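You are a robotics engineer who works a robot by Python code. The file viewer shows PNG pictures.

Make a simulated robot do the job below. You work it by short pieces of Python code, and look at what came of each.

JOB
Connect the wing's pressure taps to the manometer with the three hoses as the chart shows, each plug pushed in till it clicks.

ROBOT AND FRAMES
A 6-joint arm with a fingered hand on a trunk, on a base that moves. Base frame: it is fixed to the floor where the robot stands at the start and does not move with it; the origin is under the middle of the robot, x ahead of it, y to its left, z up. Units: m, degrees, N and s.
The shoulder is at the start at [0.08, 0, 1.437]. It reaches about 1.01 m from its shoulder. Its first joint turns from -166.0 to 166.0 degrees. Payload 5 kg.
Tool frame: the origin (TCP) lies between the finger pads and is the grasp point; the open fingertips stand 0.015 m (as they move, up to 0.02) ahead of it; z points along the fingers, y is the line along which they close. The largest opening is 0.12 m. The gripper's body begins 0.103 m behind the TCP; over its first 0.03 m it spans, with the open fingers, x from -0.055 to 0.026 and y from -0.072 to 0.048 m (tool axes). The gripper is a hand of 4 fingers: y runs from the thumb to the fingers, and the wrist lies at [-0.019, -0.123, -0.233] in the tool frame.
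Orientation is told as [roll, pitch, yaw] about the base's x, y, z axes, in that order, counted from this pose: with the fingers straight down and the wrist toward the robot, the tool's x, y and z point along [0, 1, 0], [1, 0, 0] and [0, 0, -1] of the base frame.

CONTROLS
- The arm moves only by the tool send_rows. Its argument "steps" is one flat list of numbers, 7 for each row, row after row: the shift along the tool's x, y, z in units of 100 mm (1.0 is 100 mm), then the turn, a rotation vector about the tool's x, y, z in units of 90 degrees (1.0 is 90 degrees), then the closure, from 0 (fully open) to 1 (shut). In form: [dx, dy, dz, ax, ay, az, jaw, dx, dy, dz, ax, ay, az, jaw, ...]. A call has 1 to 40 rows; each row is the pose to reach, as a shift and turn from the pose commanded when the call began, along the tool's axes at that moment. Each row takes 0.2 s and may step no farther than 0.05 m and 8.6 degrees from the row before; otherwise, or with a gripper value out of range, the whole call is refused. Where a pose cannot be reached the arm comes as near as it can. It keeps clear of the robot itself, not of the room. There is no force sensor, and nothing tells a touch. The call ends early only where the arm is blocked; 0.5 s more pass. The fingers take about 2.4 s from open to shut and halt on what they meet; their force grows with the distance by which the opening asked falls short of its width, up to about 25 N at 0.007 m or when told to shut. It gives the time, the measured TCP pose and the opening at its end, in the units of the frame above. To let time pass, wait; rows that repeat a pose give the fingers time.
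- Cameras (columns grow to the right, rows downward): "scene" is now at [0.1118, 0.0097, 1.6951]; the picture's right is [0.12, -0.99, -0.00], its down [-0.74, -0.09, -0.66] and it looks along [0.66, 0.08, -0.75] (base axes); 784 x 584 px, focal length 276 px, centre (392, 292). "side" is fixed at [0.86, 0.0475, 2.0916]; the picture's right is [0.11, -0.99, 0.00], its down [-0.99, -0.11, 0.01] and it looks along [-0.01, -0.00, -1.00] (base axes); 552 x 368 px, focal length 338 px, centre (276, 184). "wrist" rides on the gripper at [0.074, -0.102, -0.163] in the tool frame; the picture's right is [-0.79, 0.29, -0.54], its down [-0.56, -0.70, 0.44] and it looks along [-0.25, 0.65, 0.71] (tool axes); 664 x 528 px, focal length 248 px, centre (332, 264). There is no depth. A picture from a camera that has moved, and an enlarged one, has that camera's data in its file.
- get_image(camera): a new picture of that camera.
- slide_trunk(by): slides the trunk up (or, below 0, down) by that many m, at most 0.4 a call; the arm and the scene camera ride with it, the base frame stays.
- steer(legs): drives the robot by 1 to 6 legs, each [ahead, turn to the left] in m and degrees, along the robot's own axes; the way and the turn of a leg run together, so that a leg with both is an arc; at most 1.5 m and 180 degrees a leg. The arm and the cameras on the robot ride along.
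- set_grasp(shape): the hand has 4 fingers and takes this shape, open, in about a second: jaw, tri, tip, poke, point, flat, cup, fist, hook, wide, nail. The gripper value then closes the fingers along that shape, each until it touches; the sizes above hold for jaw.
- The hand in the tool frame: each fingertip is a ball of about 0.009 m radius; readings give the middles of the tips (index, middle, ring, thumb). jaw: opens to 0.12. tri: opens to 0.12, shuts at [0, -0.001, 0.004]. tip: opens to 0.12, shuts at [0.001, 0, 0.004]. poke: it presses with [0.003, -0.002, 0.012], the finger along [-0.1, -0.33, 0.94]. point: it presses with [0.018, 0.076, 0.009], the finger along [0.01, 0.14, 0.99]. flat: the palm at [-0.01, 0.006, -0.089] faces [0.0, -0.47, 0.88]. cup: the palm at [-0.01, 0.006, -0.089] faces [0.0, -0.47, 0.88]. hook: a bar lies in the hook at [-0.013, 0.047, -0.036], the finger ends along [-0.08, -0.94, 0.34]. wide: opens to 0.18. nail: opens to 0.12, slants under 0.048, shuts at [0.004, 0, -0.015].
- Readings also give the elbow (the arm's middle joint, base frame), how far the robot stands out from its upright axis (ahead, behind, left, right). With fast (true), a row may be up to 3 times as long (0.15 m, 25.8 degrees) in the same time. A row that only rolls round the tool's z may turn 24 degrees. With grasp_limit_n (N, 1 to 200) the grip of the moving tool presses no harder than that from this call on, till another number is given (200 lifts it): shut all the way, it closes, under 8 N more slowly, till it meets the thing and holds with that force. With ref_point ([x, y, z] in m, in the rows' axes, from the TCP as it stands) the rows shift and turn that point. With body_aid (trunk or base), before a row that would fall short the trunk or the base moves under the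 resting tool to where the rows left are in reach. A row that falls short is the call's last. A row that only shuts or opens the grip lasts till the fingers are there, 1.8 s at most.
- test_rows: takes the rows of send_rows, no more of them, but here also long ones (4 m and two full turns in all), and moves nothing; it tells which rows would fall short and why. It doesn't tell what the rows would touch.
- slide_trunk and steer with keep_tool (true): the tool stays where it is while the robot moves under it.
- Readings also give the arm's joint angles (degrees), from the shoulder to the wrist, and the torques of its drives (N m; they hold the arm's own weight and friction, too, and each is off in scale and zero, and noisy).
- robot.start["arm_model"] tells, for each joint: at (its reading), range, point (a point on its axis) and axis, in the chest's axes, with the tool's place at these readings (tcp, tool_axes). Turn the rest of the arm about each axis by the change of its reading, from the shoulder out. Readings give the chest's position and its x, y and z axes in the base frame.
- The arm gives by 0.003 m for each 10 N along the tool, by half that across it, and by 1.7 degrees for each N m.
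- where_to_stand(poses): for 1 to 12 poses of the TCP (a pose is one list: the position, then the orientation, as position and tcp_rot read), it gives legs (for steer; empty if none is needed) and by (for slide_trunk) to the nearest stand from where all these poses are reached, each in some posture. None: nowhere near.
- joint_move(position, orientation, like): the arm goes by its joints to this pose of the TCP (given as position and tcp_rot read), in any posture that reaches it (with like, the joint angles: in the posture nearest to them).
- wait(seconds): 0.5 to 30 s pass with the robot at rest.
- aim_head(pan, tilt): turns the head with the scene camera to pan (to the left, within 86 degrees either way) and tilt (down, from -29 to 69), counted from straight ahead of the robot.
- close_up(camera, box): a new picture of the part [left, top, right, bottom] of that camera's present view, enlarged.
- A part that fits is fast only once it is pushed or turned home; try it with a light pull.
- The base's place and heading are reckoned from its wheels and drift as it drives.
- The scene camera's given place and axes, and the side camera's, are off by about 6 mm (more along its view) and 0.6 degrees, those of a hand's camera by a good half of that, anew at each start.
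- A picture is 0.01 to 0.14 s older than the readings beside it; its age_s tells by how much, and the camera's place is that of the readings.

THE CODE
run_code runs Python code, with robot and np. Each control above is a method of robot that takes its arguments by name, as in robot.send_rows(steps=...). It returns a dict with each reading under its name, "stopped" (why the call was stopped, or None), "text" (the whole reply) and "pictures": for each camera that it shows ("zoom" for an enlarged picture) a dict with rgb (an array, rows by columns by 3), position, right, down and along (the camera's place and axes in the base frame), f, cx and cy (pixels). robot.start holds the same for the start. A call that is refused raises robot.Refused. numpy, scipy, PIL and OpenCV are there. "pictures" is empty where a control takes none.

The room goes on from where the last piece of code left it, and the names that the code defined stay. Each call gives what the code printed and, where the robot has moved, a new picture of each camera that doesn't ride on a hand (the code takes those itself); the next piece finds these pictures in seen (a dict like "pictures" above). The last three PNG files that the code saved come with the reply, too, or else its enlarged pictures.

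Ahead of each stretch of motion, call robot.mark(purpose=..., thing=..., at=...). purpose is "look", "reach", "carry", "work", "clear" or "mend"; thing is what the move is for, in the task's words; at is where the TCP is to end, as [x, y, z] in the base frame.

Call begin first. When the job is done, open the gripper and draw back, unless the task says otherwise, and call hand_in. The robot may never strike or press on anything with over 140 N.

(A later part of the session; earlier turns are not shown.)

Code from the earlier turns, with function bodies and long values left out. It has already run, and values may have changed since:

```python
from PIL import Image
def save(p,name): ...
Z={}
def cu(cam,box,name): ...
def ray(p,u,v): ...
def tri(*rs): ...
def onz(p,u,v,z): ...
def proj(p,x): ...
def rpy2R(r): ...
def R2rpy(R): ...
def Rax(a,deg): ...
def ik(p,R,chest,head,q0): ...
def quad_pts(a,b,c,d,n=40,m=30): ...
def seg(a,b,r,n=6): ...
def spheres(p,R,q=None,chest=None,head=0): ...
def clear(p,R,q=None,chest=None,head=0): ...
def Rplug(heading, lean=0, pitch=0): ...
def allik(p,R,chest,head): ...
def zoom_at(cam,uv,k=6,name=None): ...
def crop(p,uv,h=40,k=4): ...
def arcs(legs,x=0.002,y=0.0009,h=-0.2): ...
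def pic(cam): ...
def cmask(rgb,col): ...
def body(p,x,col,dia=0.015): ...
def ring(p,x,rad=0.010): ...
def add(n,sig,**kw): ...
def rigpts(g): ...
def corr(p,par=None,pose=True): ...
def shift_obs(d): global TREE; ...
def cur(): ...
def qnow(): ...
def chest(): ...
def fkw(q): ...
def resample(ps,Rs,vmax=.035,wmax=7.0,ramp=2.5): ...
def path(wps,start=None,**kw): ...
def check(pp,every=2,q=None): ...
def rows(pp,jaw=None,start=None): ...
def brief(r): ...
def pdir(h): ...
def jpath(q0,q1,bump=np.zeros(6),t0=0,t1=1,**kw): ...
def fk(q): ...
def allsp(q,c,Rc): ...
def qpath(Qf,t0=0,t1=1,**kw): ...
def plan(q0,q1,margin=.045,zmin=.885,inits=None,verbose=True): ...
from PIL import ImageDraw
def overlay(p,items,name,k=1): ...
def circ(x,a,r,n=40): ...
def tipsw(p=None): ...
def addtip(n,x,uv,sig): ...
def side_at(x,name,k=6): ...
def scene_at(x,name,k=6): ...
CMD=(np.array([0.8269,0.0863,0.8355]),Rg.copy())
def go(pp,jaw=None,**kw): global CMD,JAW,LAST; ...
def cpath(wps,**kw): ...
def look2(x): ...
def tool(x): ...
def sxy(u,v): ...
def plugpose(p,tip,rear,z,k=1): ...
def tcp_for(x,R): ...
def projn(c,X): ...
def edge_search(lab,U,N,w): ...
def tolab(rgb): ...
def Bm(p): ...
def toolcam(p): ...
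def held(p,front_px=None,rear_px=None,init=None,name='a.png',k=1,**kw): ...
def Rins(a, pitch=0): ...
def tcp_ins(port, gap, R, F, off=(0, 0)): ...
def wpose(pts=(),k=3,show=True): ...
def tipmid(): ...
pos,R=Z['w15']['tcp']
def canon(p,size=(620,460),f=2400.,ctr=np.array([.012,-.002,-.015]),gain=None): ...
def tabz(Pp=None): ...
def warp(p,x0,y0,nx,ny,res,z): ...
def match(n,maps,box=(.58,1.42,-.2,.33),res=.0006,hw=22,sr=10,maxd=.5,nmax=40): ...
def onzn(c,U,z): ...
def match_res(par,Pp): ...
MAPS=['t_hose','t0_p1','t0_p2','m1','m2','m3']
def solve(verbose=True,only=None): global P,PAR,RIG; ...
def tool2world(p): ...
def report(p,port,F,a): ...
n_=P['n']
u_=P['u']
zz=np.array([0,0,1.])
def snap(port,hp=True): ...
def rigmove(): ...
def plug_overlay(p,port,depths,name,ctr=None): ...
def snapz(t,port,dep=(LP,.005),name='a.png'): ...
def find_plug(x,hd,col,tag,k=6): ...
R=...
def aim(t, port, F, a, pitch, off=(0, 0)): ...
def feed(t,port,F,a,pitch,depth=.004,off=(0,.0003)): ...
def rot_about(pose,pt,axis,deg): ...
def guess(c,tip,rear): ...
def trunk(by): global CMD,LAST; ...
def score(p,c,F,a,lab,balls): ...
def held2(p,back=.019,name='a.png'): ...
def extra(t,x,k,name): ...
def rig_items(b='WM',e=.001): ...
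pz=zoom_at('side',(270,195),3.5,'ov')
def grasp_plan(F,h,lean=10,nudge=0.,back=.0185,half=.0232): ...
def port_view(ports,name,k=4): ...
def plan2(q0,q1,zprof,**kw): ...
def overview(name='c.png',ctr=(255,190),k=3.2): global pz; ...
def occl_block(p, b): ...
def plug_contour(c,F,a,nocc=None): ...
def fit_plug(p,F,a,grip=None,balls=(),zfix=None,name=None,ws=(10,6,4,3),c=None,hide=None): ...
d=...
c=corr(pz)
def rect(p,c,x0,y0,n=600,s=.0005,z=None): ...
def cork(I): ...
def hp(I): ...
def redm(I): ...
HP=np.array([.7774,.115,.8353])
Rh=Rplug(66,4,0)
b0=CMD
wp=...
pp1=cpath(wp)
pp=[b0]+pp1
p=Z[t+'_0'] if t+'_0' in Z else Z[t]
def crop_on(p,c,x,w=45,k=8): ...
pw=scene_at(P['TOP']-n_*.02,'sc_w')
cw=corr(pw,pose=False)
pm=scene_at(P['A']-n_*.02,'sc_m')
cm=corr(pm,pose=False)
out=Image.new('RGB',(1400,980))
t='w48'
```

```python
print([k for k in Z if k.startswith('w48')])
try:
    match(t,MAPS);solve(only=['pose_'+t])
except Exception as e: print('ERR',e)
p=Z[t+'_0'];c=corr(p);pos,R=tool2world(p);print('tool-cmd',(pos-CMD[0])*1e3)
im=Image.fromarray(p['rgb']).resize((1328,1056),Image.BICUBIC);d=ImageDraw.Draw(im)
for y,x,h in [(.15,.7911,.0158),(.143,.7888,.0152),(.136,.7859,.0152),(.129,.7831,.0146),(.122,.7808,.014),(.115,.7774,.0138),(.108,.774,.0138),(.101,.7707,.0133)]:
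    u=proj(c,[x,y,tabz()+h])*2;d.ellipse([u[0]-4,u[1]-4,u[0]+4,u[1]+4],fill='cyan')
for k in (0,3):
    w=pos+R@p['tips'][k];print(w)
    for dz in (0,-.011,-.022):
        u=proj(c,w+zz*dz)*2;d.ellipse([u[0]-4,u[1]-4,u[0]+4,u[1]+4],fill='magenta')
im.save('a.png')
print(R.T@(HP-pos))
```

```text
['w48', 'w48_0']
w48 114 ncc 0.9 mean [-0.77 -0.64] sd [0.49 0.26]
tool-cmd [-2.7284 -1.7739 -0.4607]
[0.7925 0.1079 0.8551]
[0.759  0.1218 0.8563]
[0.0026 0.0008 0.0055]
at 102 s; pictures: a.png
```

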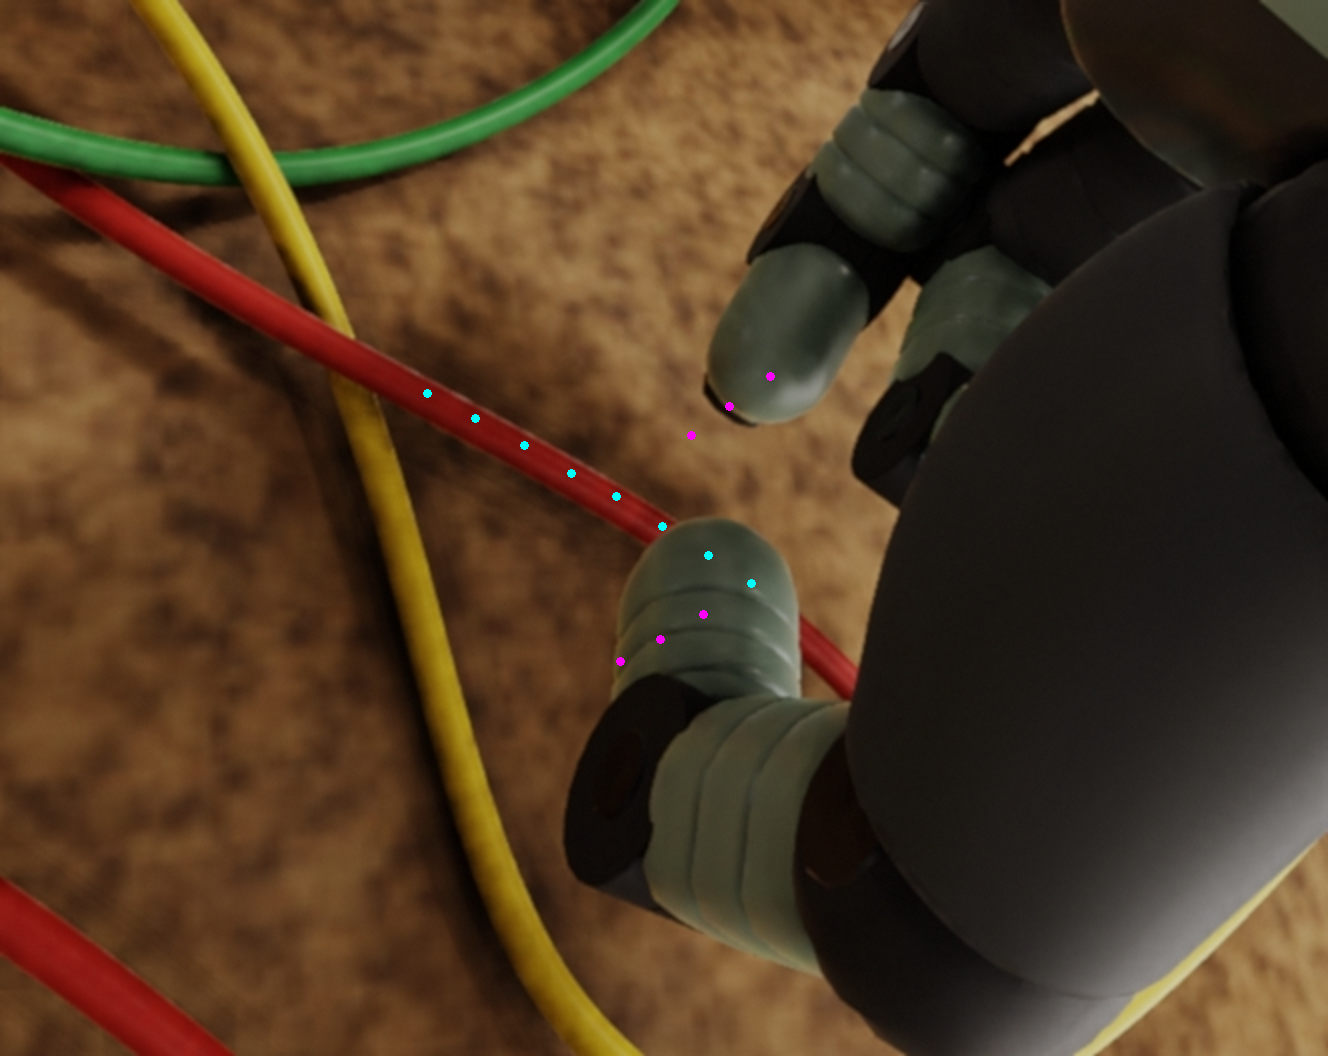

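```python
b0=CMD;lat=R[:,1]*.0012
pp=[(b0[0]+lat*w-zz*.0222*w,b0[1]) for w in (.4,.8,1)]
robot.mark(purpose='reach',thing='red hose',at=[float(x) for x in pp[-1][0]])
r=go(pp+[pp[-1]],jaw=[.85,.85,.85,1],grasp_limit_n=8)
t=wpose([tipmid()],[5],show=False);Image.fromarray(Z[t+'_0']['rgb']).resize((996,792),Image.BICUBIC).save('a.png')
```

```text
t 104.0 stopped None pos [0.7766, 0.113, 0.8173] rot [4.0, -0.1, -23.7] gap 0.0002 tips [0.0054, 0.0069, -0.0133] [0.0027, -0.012, -0.0166] 
 q [7.7, -10.8, 0.0, 109.6, -10.8, -63.0, 24.5] tq [1.19, 10.29, -0.82, 7.57, -0.28, 1.83, 0.55] chest [0.2672, 0.1344, 1.4435]
 meas-cmd mm [-2.7 -0.9 -1.6] deg [-0.04 -0.09  0.3 ]
w49
at 104 s; pictures: scene, side, a.png
```

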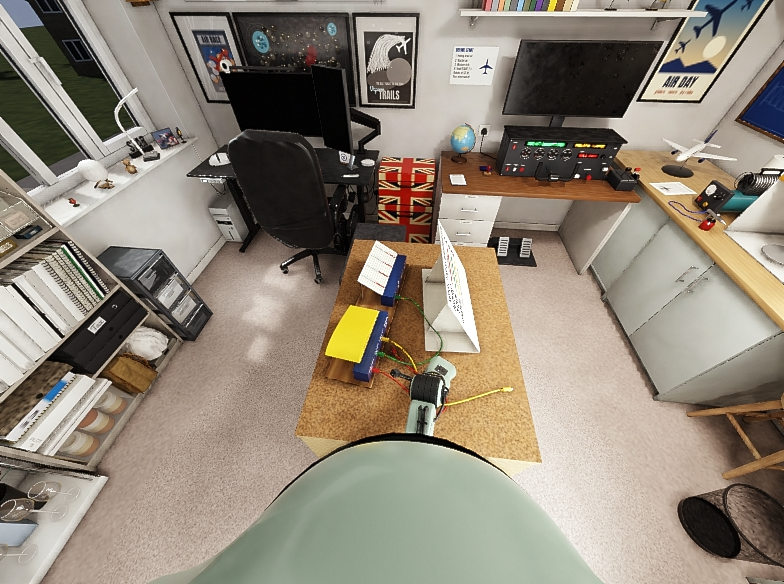

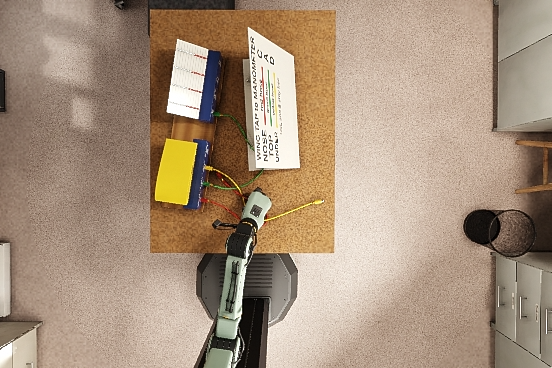

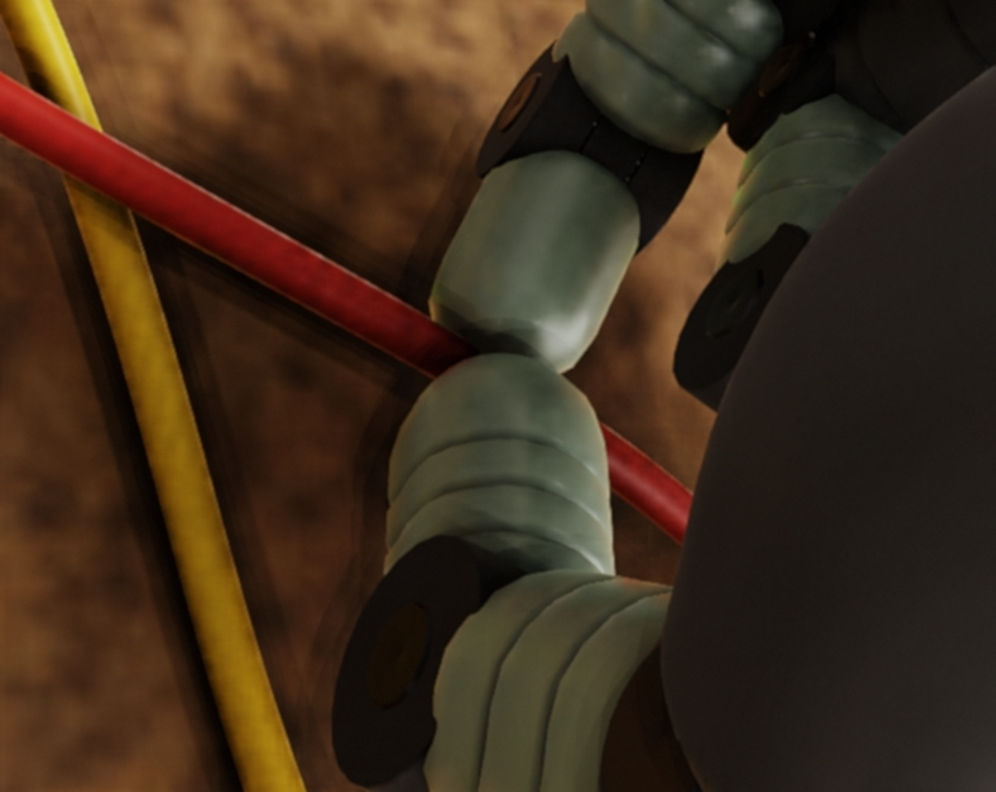

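```python
p=Z[t+'_0'];c=toolcam(p);tp=p['tips'];mid=(tp[0]+tp[3])/2
# plane of hose centre line from two picture points
pts=[(300,283),(650,478)]
rs=[ray(c,u/1.5,v/1.5) for u,v in pts];o=rs[0][0]
for o,d in rs:
    s=(mid[1]-o[1])/d[1];print('on mid plane',(o+d*s-mid)*1e3)
im=Image.fromarray(p['rgb']).resize((996,792),Image.BICUBIC);d=ImageDraw.Draw(im)
for dz,col in ((-.004,'blue'),(0,'cyan'),(.004,'magenta'),(.008,'white')):
  for dx in np.arange(-.02,.03,.005):
    u=proj(c,mid+[dx,0,dz])*1.5;d.ellipse([u[0]-3,u[1]-3,u[0]+3,u[1]+3],fill=col)
im.save('a.png')
```

```text
on mid plane [24.197   0.      3.8853]
on mid plane [-17.2097   0.      -0.9787]
at 104 s; pictures: a.png
```

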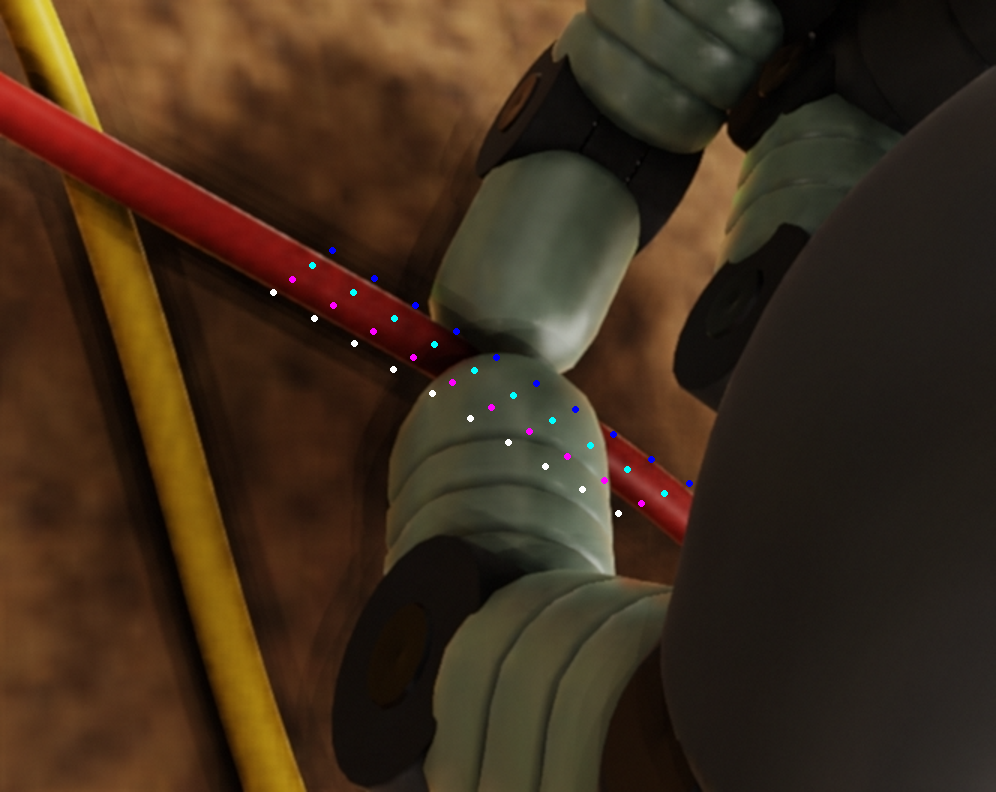

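```python
wp2=[(np.array([.772,.088,.855]),Rplug(69,4,0)),(np.array([.776,.048,.92]),Rplug(77,4,-3)),(np.array([.787,.015,.975]),Rplug(84,4,-7))]
pp2=cpath(wp2,vmax=.026);check(pp2,3)
robot.mark(purpose='work',thing='red hose, drawn out from under the green one',at=[float(x) for x in pp2[-1][0]])
r=go(pp2,jaw=1)
overview('c.png')
t=wpose([tipmid()+n_*.05-zz*.07],[1.6],show=False);Image.fromarray(Z[t+'_0']['rgb']).resize((996,792),Image.BICUBIC).save('a.png')
pc_=scene_at(np.array([.80,.1,.88]),'sc_x',4);Image.fromarray(pc_['rgb']).resize((1176,876),Image.BICUBIC).save('b.png')
```

```text
0 [0.778 0.111 0.823] [  4.   0. -24.] [  8. -11. 110. -11. -64.  24.] 
3 [0.773 0.075 0.875] [  4.   1. -18.] [ 17.  -9. 118.  -1. -72.   8.]  c:0.077(hand18)
6 [0.779 0.037 0.938] [  4.   4. -11.] [ 26.  -1. 122.   8. -89.  -6.]  c:0.054(hand18)
9 [0.787 0.015 0.975] [ 4.  7. -6.] [ 29.   6. 121.  12. -99. -11.]  c:0.057(hand18)
t 106.7 stopped None pos [0.7851, 0.0143, 0.9746] rot [4.0, 6.8, -6.1] gap 0.0002 tips [0.0058, 0.0069, -0.0135] [0.0027, -0.012, -0.0166] 
 q [29.6, 6.0, 0.0, 121.5, 12.4, -99.3, -11.6] tq [0.9, 16.34, -1.02, 6.34, 0.32, 1.56, 0.56] chest [0.2673, 0.1344, 1.4435]
 meas-cmd mm [-1.9 -0.7 -0.4] deg [-0.02 -0.2  -0.1 ]
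w50
at 107 s; pictures: scene, side, c.png, a.png, b.png
```

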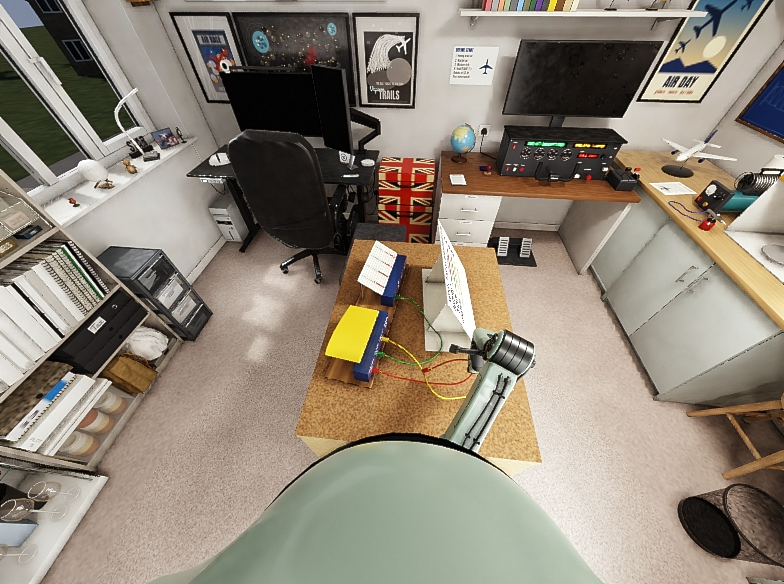

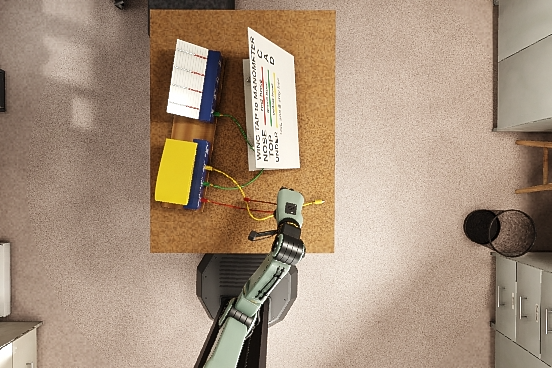

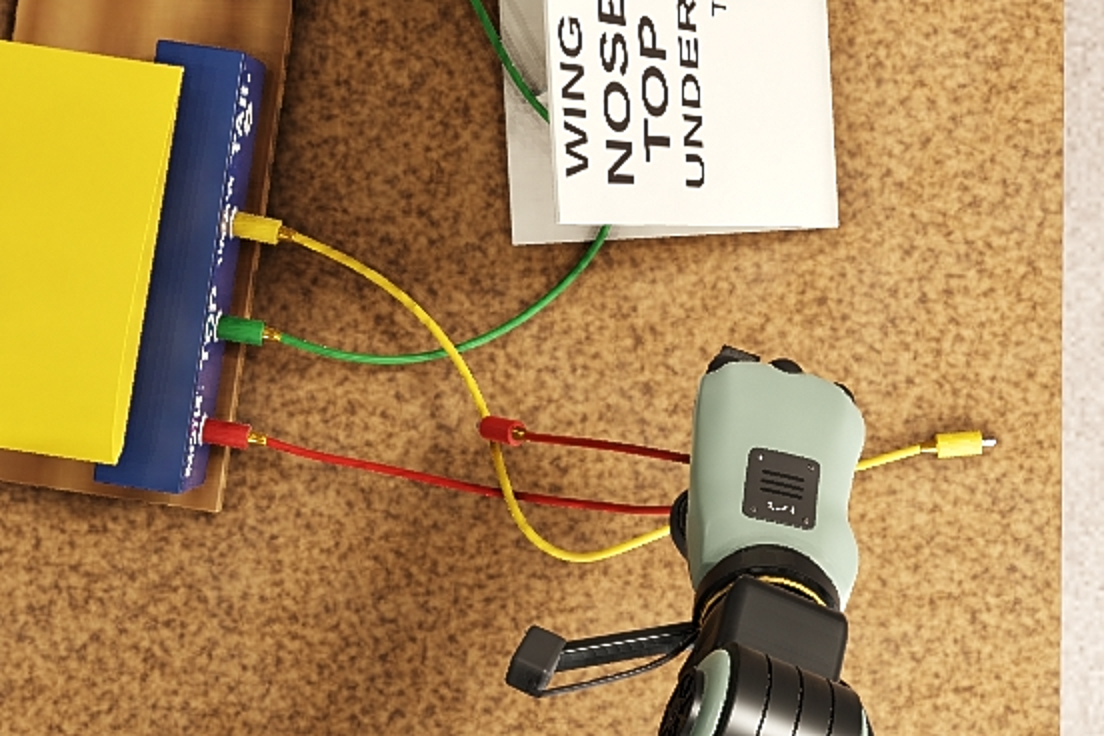

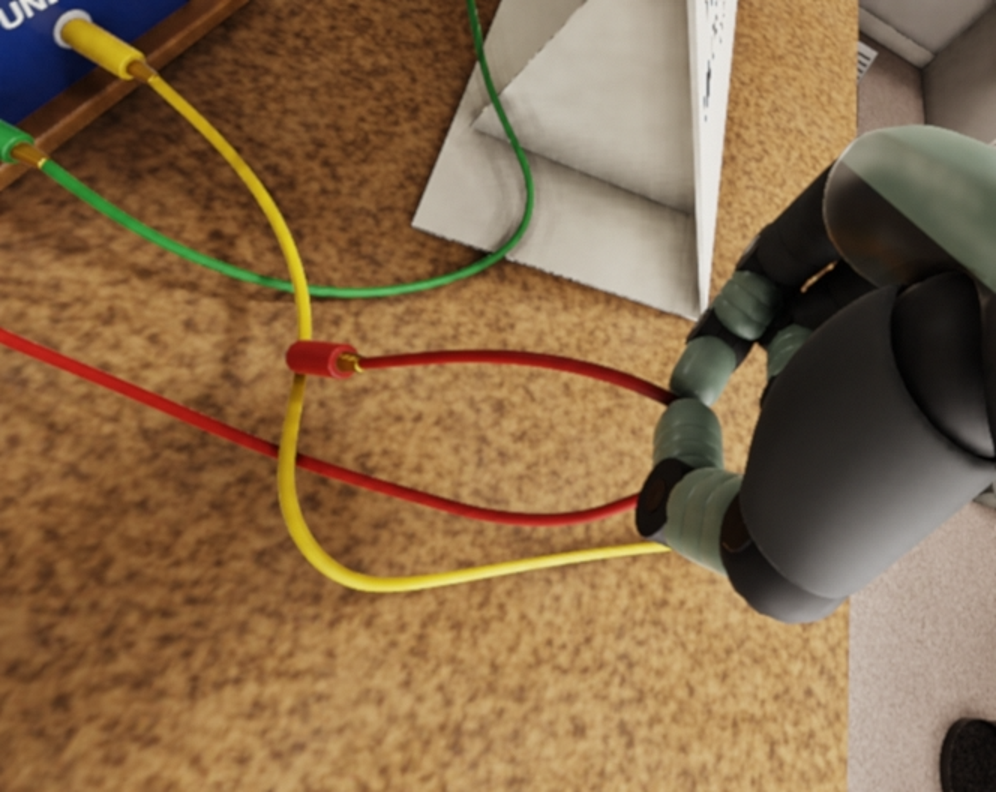

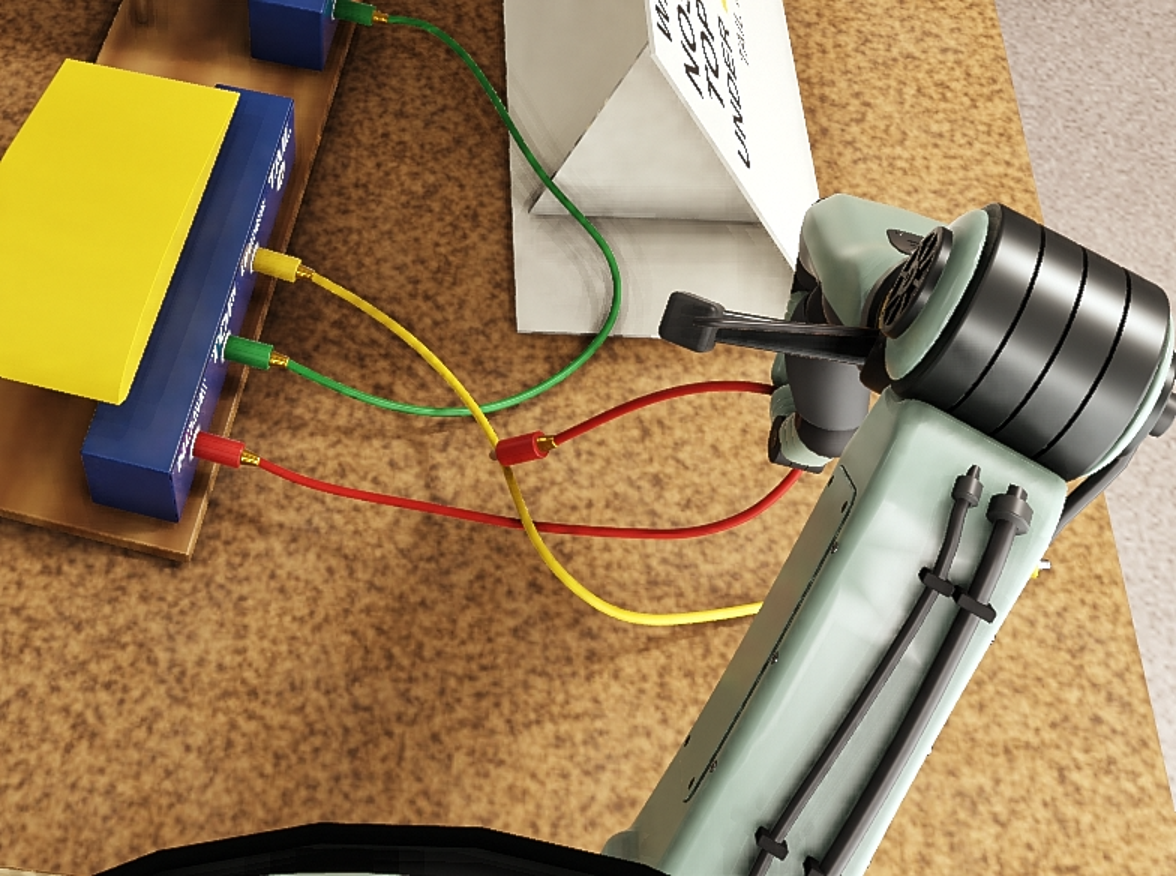

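```python
wp3=[(np.array([.802,-.016,.955]),Rplug(92,4,-3)),(np.array([.822,-.032,.89]),Rplug(100,4,6)),(np.array([.828,-.032,.826]),Rplug(103,4,10))]
pp3=cpath(wp3,vmax=.026);q=check(pp3,1)
```

```text
0 [0.789 0.011 0.974] [ 4.  7. -5.] [ 30.   6. 121.  13. -99. -13.]  c:0.057(hand18)
1 [ 0.794 -0.001  0.969] [ 4.  5. -2.] [ 32.   7. 119.  16. -97. -17.]  c:0.059(hand18)
2 [ 0.802 -0.016  0.955] [4. 3. 2.] [ 35.   7. 115.  20. -93. -24.]  c:0.058(hand18)
3 [ 0.811 -0.025  0.935] [ 4. -0.  5.] [ 37.   6. 111.  24. -88. -30.]  c:0.053(hand18)
4 [ 0.817 -0.03   0.913] [ 4. -3.  7.] [ 39.   6. 107.  28. -83. -36.]  c:0.046(hand18)
5 [ 0.822 -0.032  0.89 ] [ 4. -6. 10.] [ 40.   5. 102.  32. -78. -42.]  c:0.038(hand18)
6 [ 0.825 -0.032  0.867] [ 4. -7. 11.] [ 41.   5.  98.  35. -74. -46.]  c:0.03(hand18)
7 [ 0.827 -0.032  0.845] [ 4. -9. 12.] [ 41.   5.  94.  37. -71. -51.]  c:0.025(hand18)
8 [ 0.828 -0.032  0.831] [  4. -10.  13.] [ 42.   5.  91.  39. -69. -54.]  c:0.024(hand18)
9 [ 0.828 -0.032  0.826] [  4. -10.  13.] [ 42.   5.  91.  40. -68. -55.]  c:0.024(hand18)
at 107 s; pictures: none, as the robot has not moved
```

```python
robot.mark(purpose='carry',thing='red hose, laid clear of the others',at=[float(x) for x in pp3[-1][0]])
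r=go(pp3,jaw=1)
overview('c.png')
t=wpose([tipmid()+n_*.05],[1.3],show=False);Image.fromarray(Z[t+'_0']['rgb']).resize((996,792),Image.BICUBIC).save('a.png')
pc_=scene_at(np.array([.80,.05,.83]),'sc_x',4);Image.fromarray(pc_['rgb']).resize((1176,876),Image.BICUBIC).save('b.png')
```

```text
t 109.6 stopped None pos [0.826, -0.0329, 0.8269] rot [3.9, -9.9, 12.8] gap 0.0002 tips [0.0058, 0.0069, -0.0135] [0.0027, -0.012, -0.0166] 
 q [42.0, 4.5, 0.0, 90.6, 39.5, -68.3, -54.7] tq [1.53, 15.64, -1.2, 6.9, 1.21, 1.08, 0.52] chest [0.2673, 0.1343, 1.4435]
 meas-cmd mm [-2.  -0.9  0.9] deg [-0.12  0.08 -0.22]
w51
at 110 s; pictures: scene, side, c.png, a.png, b.png
```

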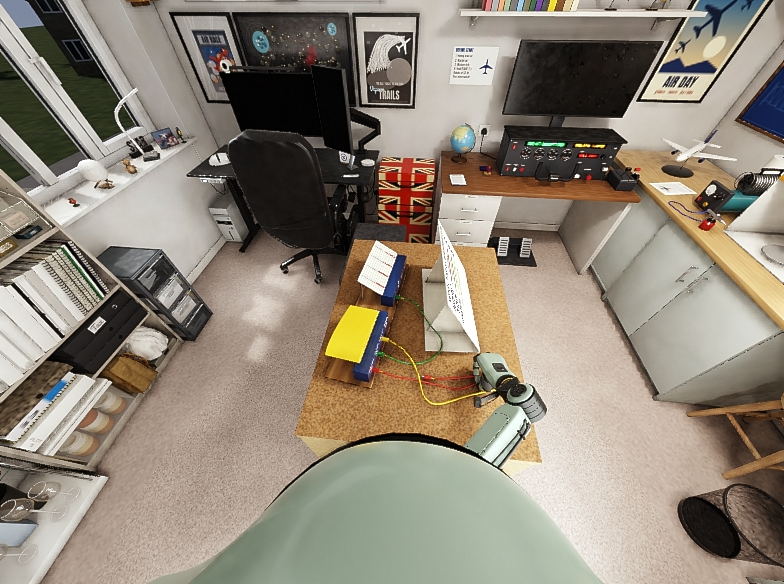

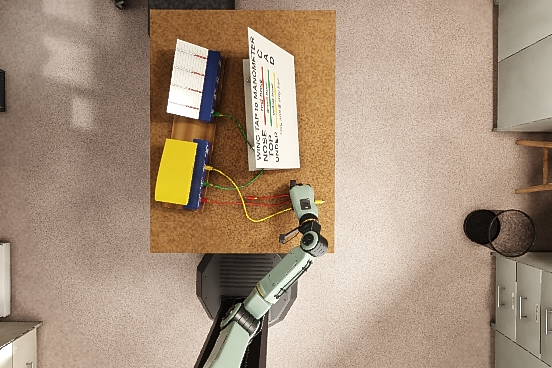

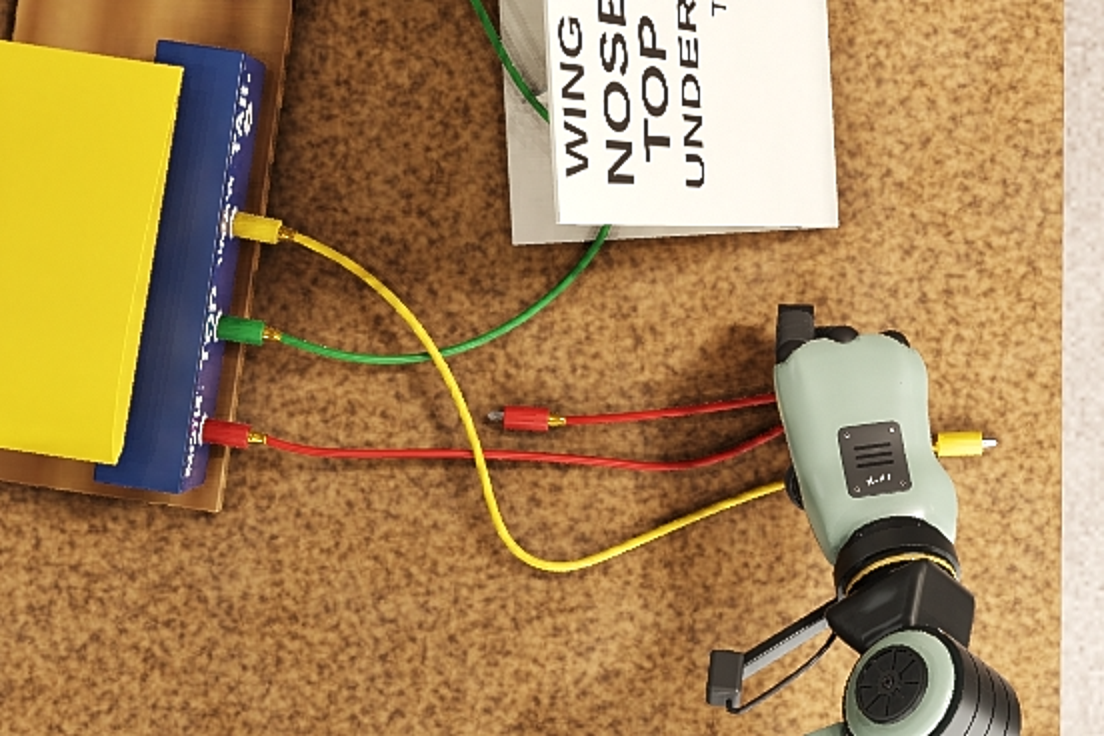

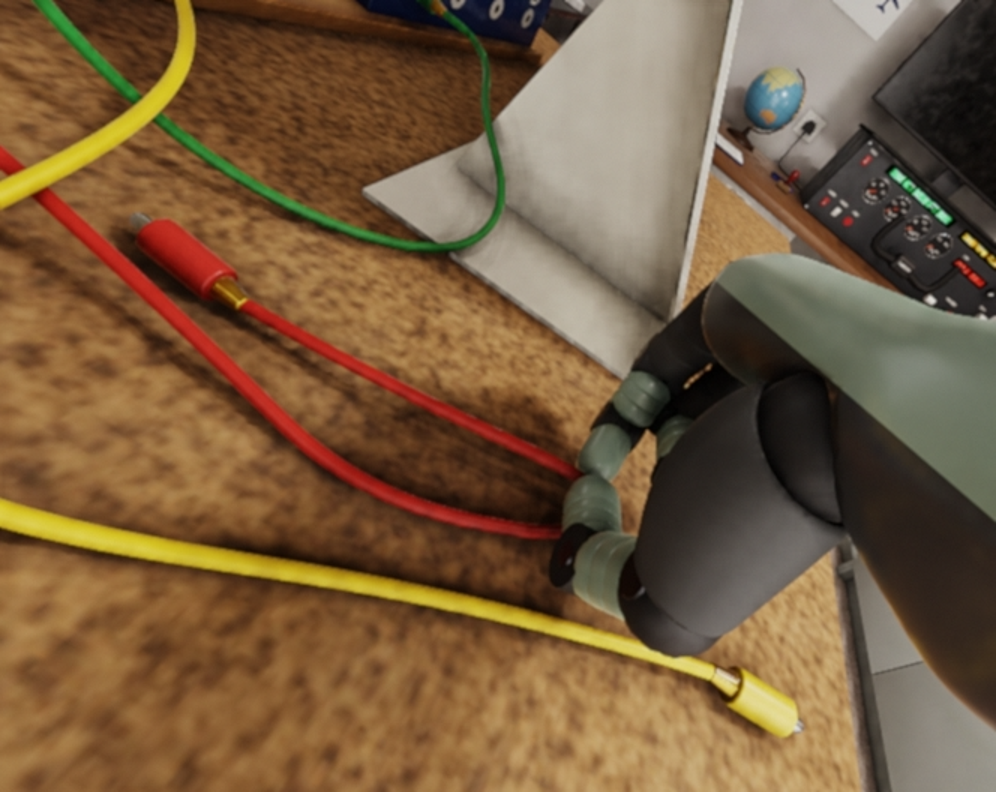

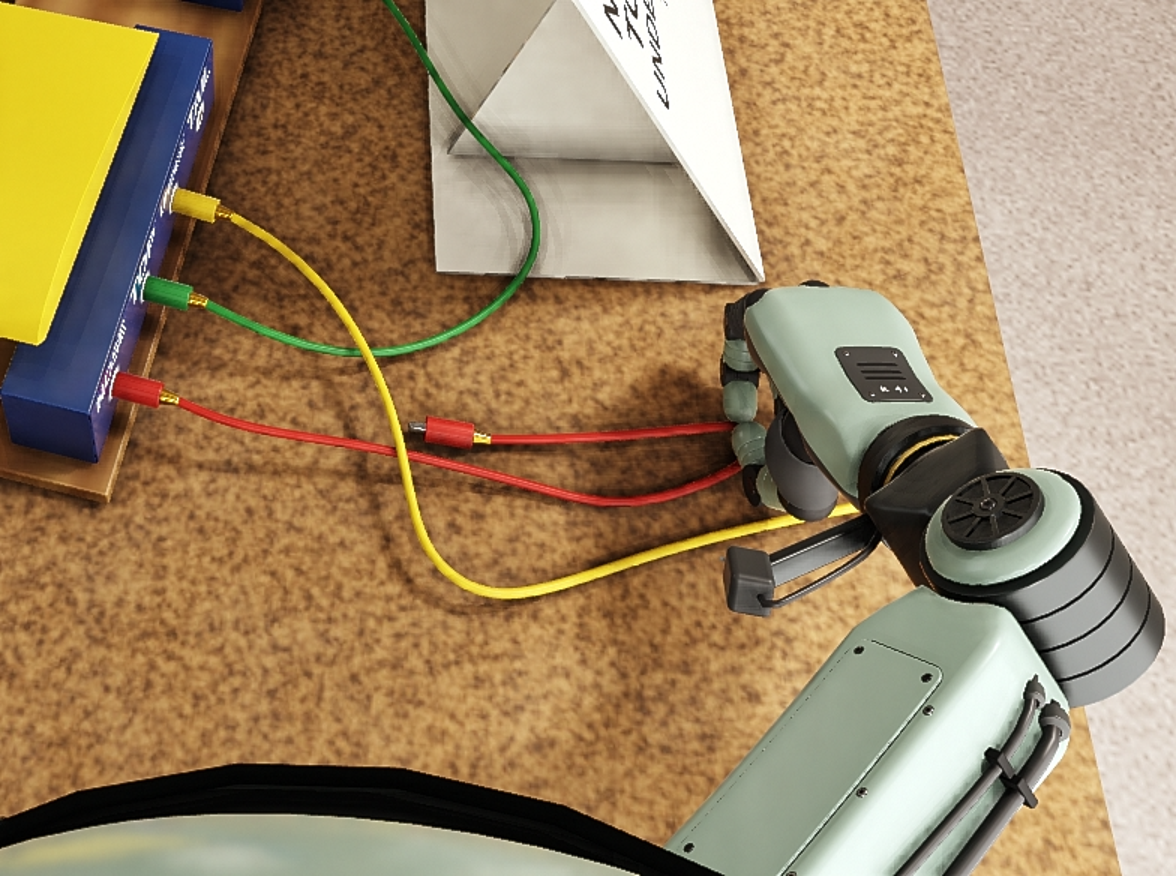

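```python
c=corr(pz);x,h=guess(c,(497,221.5),(467,222.5));print(x,h)
Fy,hy=find_plug(x+pdir(h)*-.003,h,'y','a')
c0,hd=chest();print(c0,hd)
for dz in (-.1,0,.06,.115):
  for lean,pitch in ((0,0),(-4,0),(2,-5),(2,-10)):
    R=Rplug(hy,lean,pitch);g=Fy-.0185*pdir(hy);g[2]=.83
    sol=allik(tcp_for(g,R),R,c0+zz*dz,hd)
    print(dz,lean,pitch,[np.round(s,0) for s in sol][:4])
```

```text
[ 0.8009 -0.1333  0.8283] -81.78021406765616
a front [ 0.8025 -0.1431  0.8283] heading -81.8 rms 0.44
[0.2673 0.1343 1.4435] 5.261344413567249
-0.1 0 0 []
-0.1 -4 0 []
-0.1 2 -5 []
-0.1 2 -10 []
0 0 0 [array([  27.,   40.,   38.,  -19., -110.,  149.]), array([ 27.,  40.,  38., 161., 110., -31.])]
0 -4 0 [array([  28.,   42.,   34.,  -16., -110.,  147.]), array([ 28.,  42.,  34., 164., 110., -33.])]
0 2 -5 [array([  27.,   34.,   51.,  -18., -111.,  148.]), array([ 27.,  34.,  51., 162., 111., -32.])]
0 2 -10 [array([  28.,   30.,   59.,  -16., -111.,  147.]), array([ 28.,  30.,  59., 164., 111., -33.])]
0.06 0 0 []
0.06 -4 0 []
0.06 2 -5 [array([ 27.,  40.,  28., -17., -96., 153.]), array([ 27.,  40.,  28., 163.,  96., -27.])]
0.06 2 -10 [array([ 28.,  33.,  42., -15., -98., 151.])]
0.115 0 0 []
0.115 -4 0 []
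0.115 2 -5 []
0.115 2 -10 []
at 110 s; pictures: a.png
```

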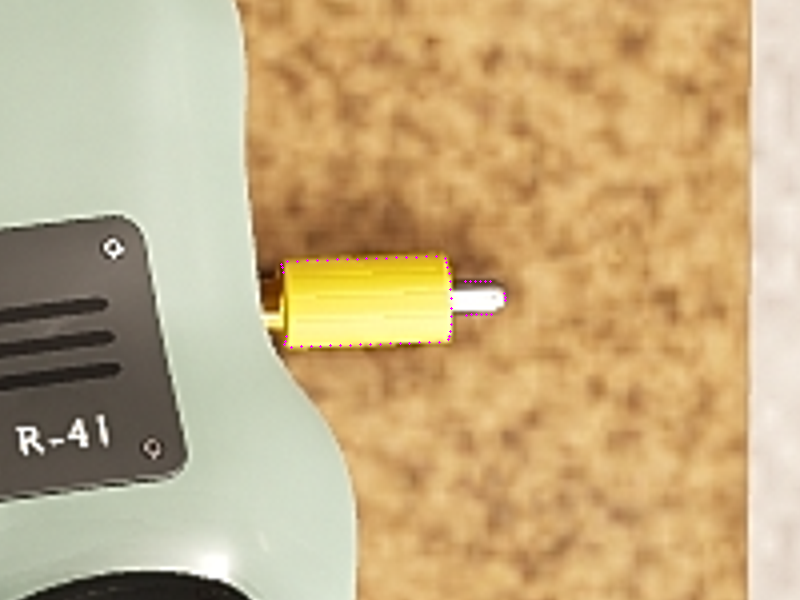

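```python
b0=CMD
wp4=[(np.array([.826,-.034,.852]),Rplug(101,4,8)),(np.array([.812,-.05,.882]),Rplug(80,5,2))]
pp4=cpath(wp4,wmax=8);check(pp4,1)
robot.mark(purpose='clear',thing='red hose',at=[float(x) for x in pp4[-1][0]])
r=go([b0],jaw=.86)
r=go(pp4,jaw=[.86]*2+[.8]*(len(pp4)-2))
overview('c.png')
t=wpose([tipmid()+n_*.05],[1.3],show=False);Image.fromarray(Z[t]['rgb']).resize((996,792),Image.BICUBIC).save('a.png')
pc_=scene_at(np.array([.80,.05,.83]),'sc_x',4);Image.fromarray(pc_['rgb']).resize((1176,876),Image.BICUBIC).save('b.png')
```

```text
0 [ 0.828 -0.032  0.833] [  4. -10.  13.] [ 41.   4.  92.  39. -69. -53.]  c:0.025(hand18)
1 [ 0.826 -0.034  0.853] [ 4. -8. 11.] [ 41.   4.  96.  35. -72. -48.]  c:0.028(hand18)
2 [ 0.822 -0.038  0.868] [ 5. -6.  3.] [ 40.   3. 101.  29. -72. -37.]  c:0.038(hand18)
3 [ 0.817 -0.044  0.879] [ 5. -4. -4.] [ 38.   3. 104.  23. -73. -28.]  c:0.052(hand18)
4 [ 0.813 -0.048  0.882] [ 5. -2. -8.] [ 38.   2. 106.  20. -73. -22.]  c:0.061(hand18)
5 [ 0.812 -0.05   0.882] [  5.  -2. -10.] [ 38.   2. 106.  18. -73. -20.]  c:0.064(hand18)
t 110.8 stopped None pos [0.8259, -0.0329, 0.8267] rot [3.9, -9.9, 12.8] gap 0.0181 tips [0.0036, 0.0189, -0.0143] [0.0033, -0.0195, -0.0175] 
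 q [42.0, 4.5, 0.0, 90.6, 39.5, -68.3, -54.8] tq [1.26, 16.85, -1.12, 7.28, 1.49, 1.08, 0.56] chest [0.2672, 0.1343, 1.4435]
 meas-cmd mm [-2.1 -0.9  0.7] deg [-0.12  0.08 -0.22]
t 112.5 stopped None pos [0.8089, -0.05, 0.8813] rot [5.2, -2.0, -10.1] gap 0.0246 tips [0.0037, 0.0213, -0.0147] [0.0039, -0.0225, -0.0175] 
 q [37.9, 2.1, 0.0, 106.0, 18.7, -73.4, -20.6] tq [1.63, 15.64, -0.73, 7.32, 0.82, 1.79, 0.53] chest [0.2669, 0.1345, 1.4435]
 meas-cmd mm [-3.1 -0.  -0.7] deg [ 0.2  -0.03 -0.09]
w52
at 112 s; pictures: scene, side, c.png, a.png, b.png
```

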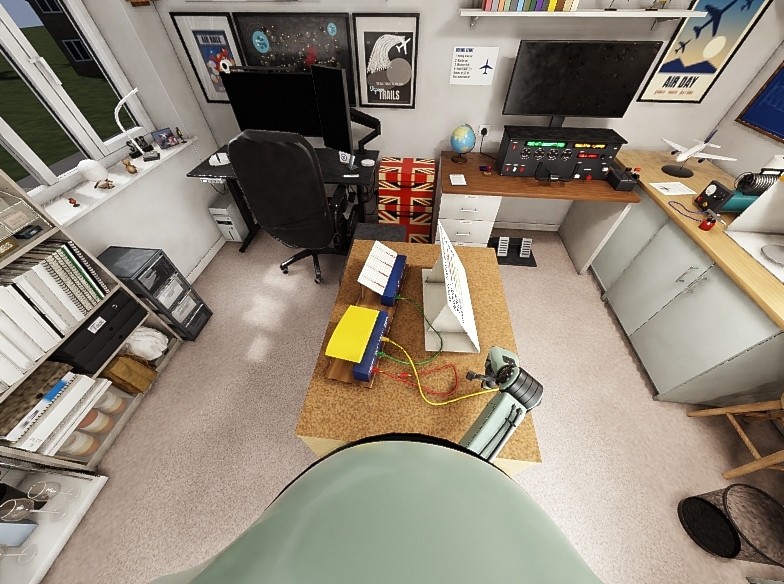

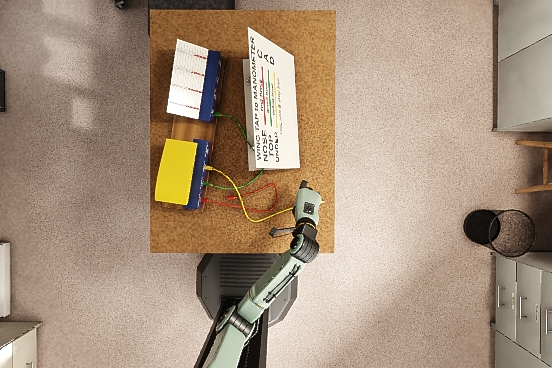

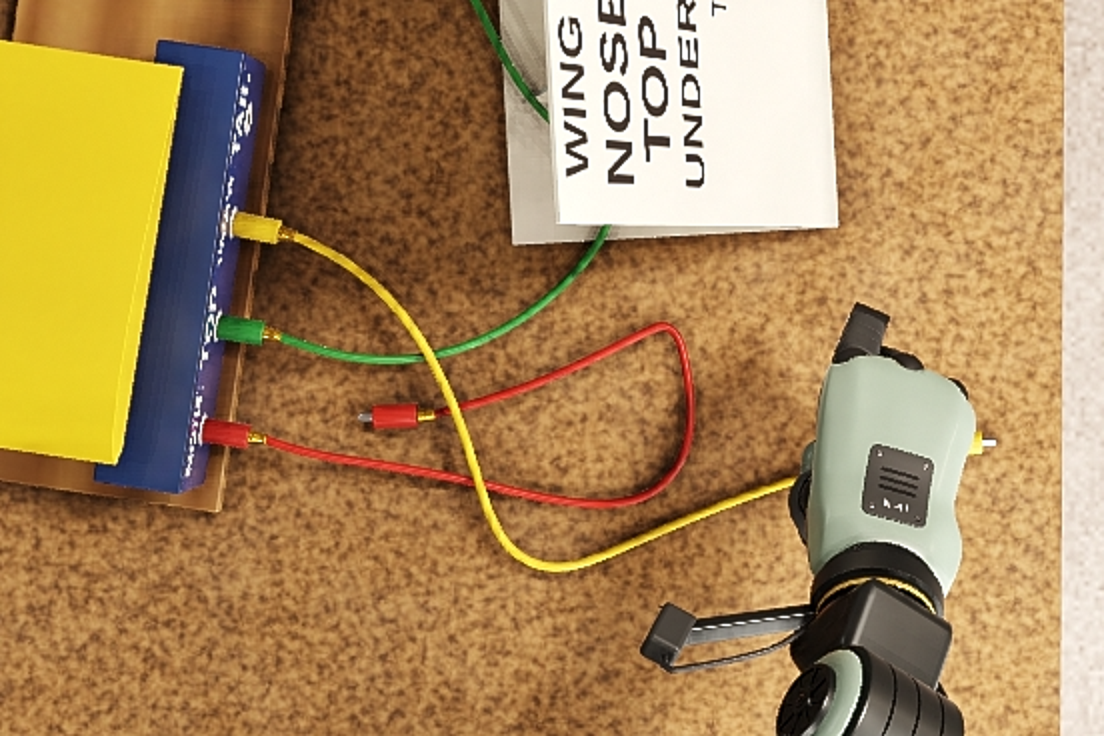

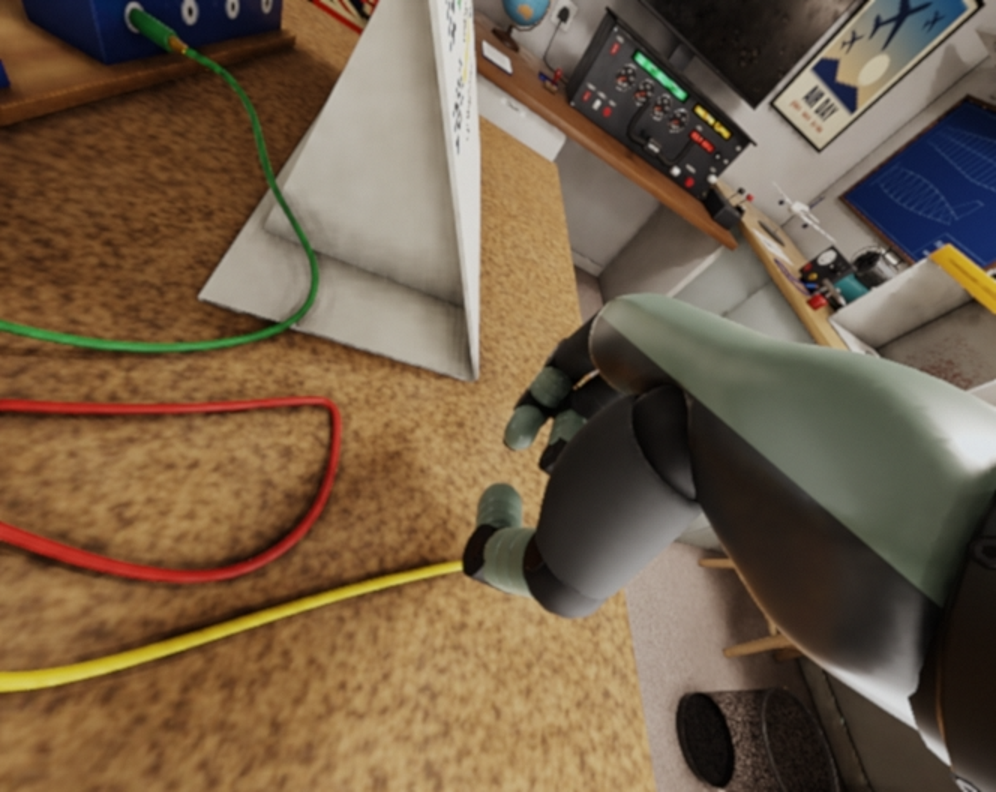

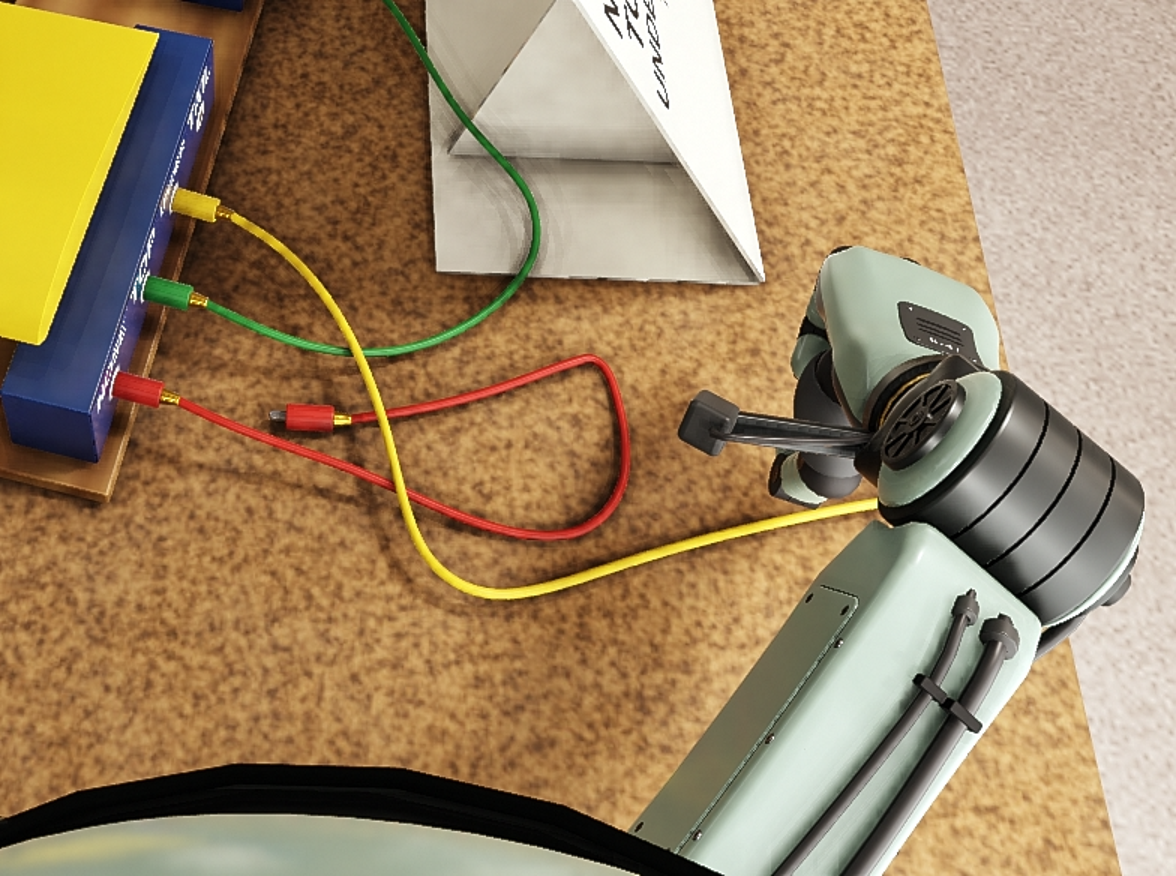

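```python
Ry,hov,dn=grasp_plan(Fy,hy,lean=0,back=.0185)
Ry=Rplug(hy,0,-2);g=Fy-.0185*pdir(hy);g[2]=0
off=np.array([.0015,.001,0])
wp5=[(np.array([.795,-.075,.882]),Rplug(35,6,-5)),(np.array([.79,-.10,.868]),Rplug(-20,4,-11)),(np.array([.796,-.118,.848]),Rplug(-62,1,-9)),(tcp_for(g+zz*.846,Ry)+off,Ry)]
pp5=cpath(wp5,wmax=8.3);print(len(pp5));q=check(pp5,1)
print(robot.test_rows(steps=rows(pp5,.8,CMD))['text'])
```

```text
23
0 [ 0.811 -0.051  0.882] [  5.  -2. -12.] [ 37.   2. 106.  17. -73. -19.]  c:0.067(hand18)
1 [ 0.809 -0.054  0.882] [  5.  -1. -16.] [ 37.   2. 107.  14. -73. -13.]  c:0.074(hand18)
2 [ 0.805 -0.058  0.882] [  6.   0. -24.] [ 35.   1. 108.   9. -73.  -4.] 
3 [ 0.802 -0.062  0.882] [  6.   1. -32.] [ 34.   1. 109.   3. -73.   5.] 
4 [ 0.799 -0.067  0.882] [  6.   3. -39.] [ 32.   1. 109.  -2. -75.  15.] 
5 [ 0.797 -0.071  0.882] [  6.   4. -47.] [ 31.   1. 109.  -7. -77.  24.] 
6 [ 0.795 -0.075  0.882] [  6.   5. -55.] [ 29.   2. 108. -12. -80.  32.] 
7 [ 0.794 -0.079  0.882] [  6.   6. -63.] [ 28.   3. 107. -16. -83.  41.] 
8 [ 0.793 -0.083  0.88 ] [  6.   7. -71.] [ 27.   5. 106. -19. -86.  49.] 
9 [ 0.792 -0.086  0.878] [  6.   8. -79.] [ 26.   6. 104. -22. -89.  56.] 
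10 [ 0.791 -0.09   0.876] [  6.   9. -87.] [ 26.   7. 102. -24. -93.  64.] 
11 [ 0.79  -0.093  0.873] [  5.  10. -95.] [ 25.   9. 100. -25. -96.  71.] 
12 [ 0.79  -0.097  0.87 ] [   5.   10. -103.] [ 25.  11.  97. -26. -99.  79.] 
13 [ 0.79  -0.1    0.868] [   4.   11. -111.] [  25.   13.   94.  -27. -103.   86.] 
14 [ 0.79  -0.104  0.865] [   3.   11. -119.] [  25.   15.   91.  -27. -105.   93.]  c:0.072(wrist)
15 [ 0.791 -0.109  0.861] [   3.   10. -127.] [  25.   17.   87.  -27. -108.  100.]  c:0.067(wrist)
16 [ 0.793 -0.113  0.857] [   2.   10. -135.] [  25.   20.   82.  -27. -110.  108.]  c:0.064(wrist)
17 [ 0.794 -0.116  0.853] [   2.   10. -143.] [  26.   22.   78.  -26. -112.  116.]  c:0.064(wrist)
18 [ 0.796 -0.118  0.849] [   1.    9. -151.] [  26.   25.   73.  -24. -114.  124.]  c:0.066(wrist)
19 [ 0.798 -0.119  0.843] [   0.    7. -159.] [  27.   29.   65.  -22. -115.  132.]  c:0.066(wrist)
20 [ 0.8   -0.12   0.836] [   0.    4. -166.] [  27.   33.   56.  -20. -115.  140.]  c:0.069(wrist)
21 [ 0.801 -0.12   0.832] [  -0.    3. -170.] [  27.   36.   50.  -19. -115.  145.]  c:0.072(wrist)
22 [ 0.801 -0.12   0.83 ] [   0.    2. -172.] [  27.   37.   47.  -18. -114.  147.]  c:0.073(wrist)
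every row is in reach
fingertips at the last pose, as now bent (base frame): [[0.778, -0.127, 0.843], [0.801, -0.108, 0.885], [0.8, -0.087, 0.894], [0.821, -0.12, 0.846]]
at 112 s; pictures: scene, side
```

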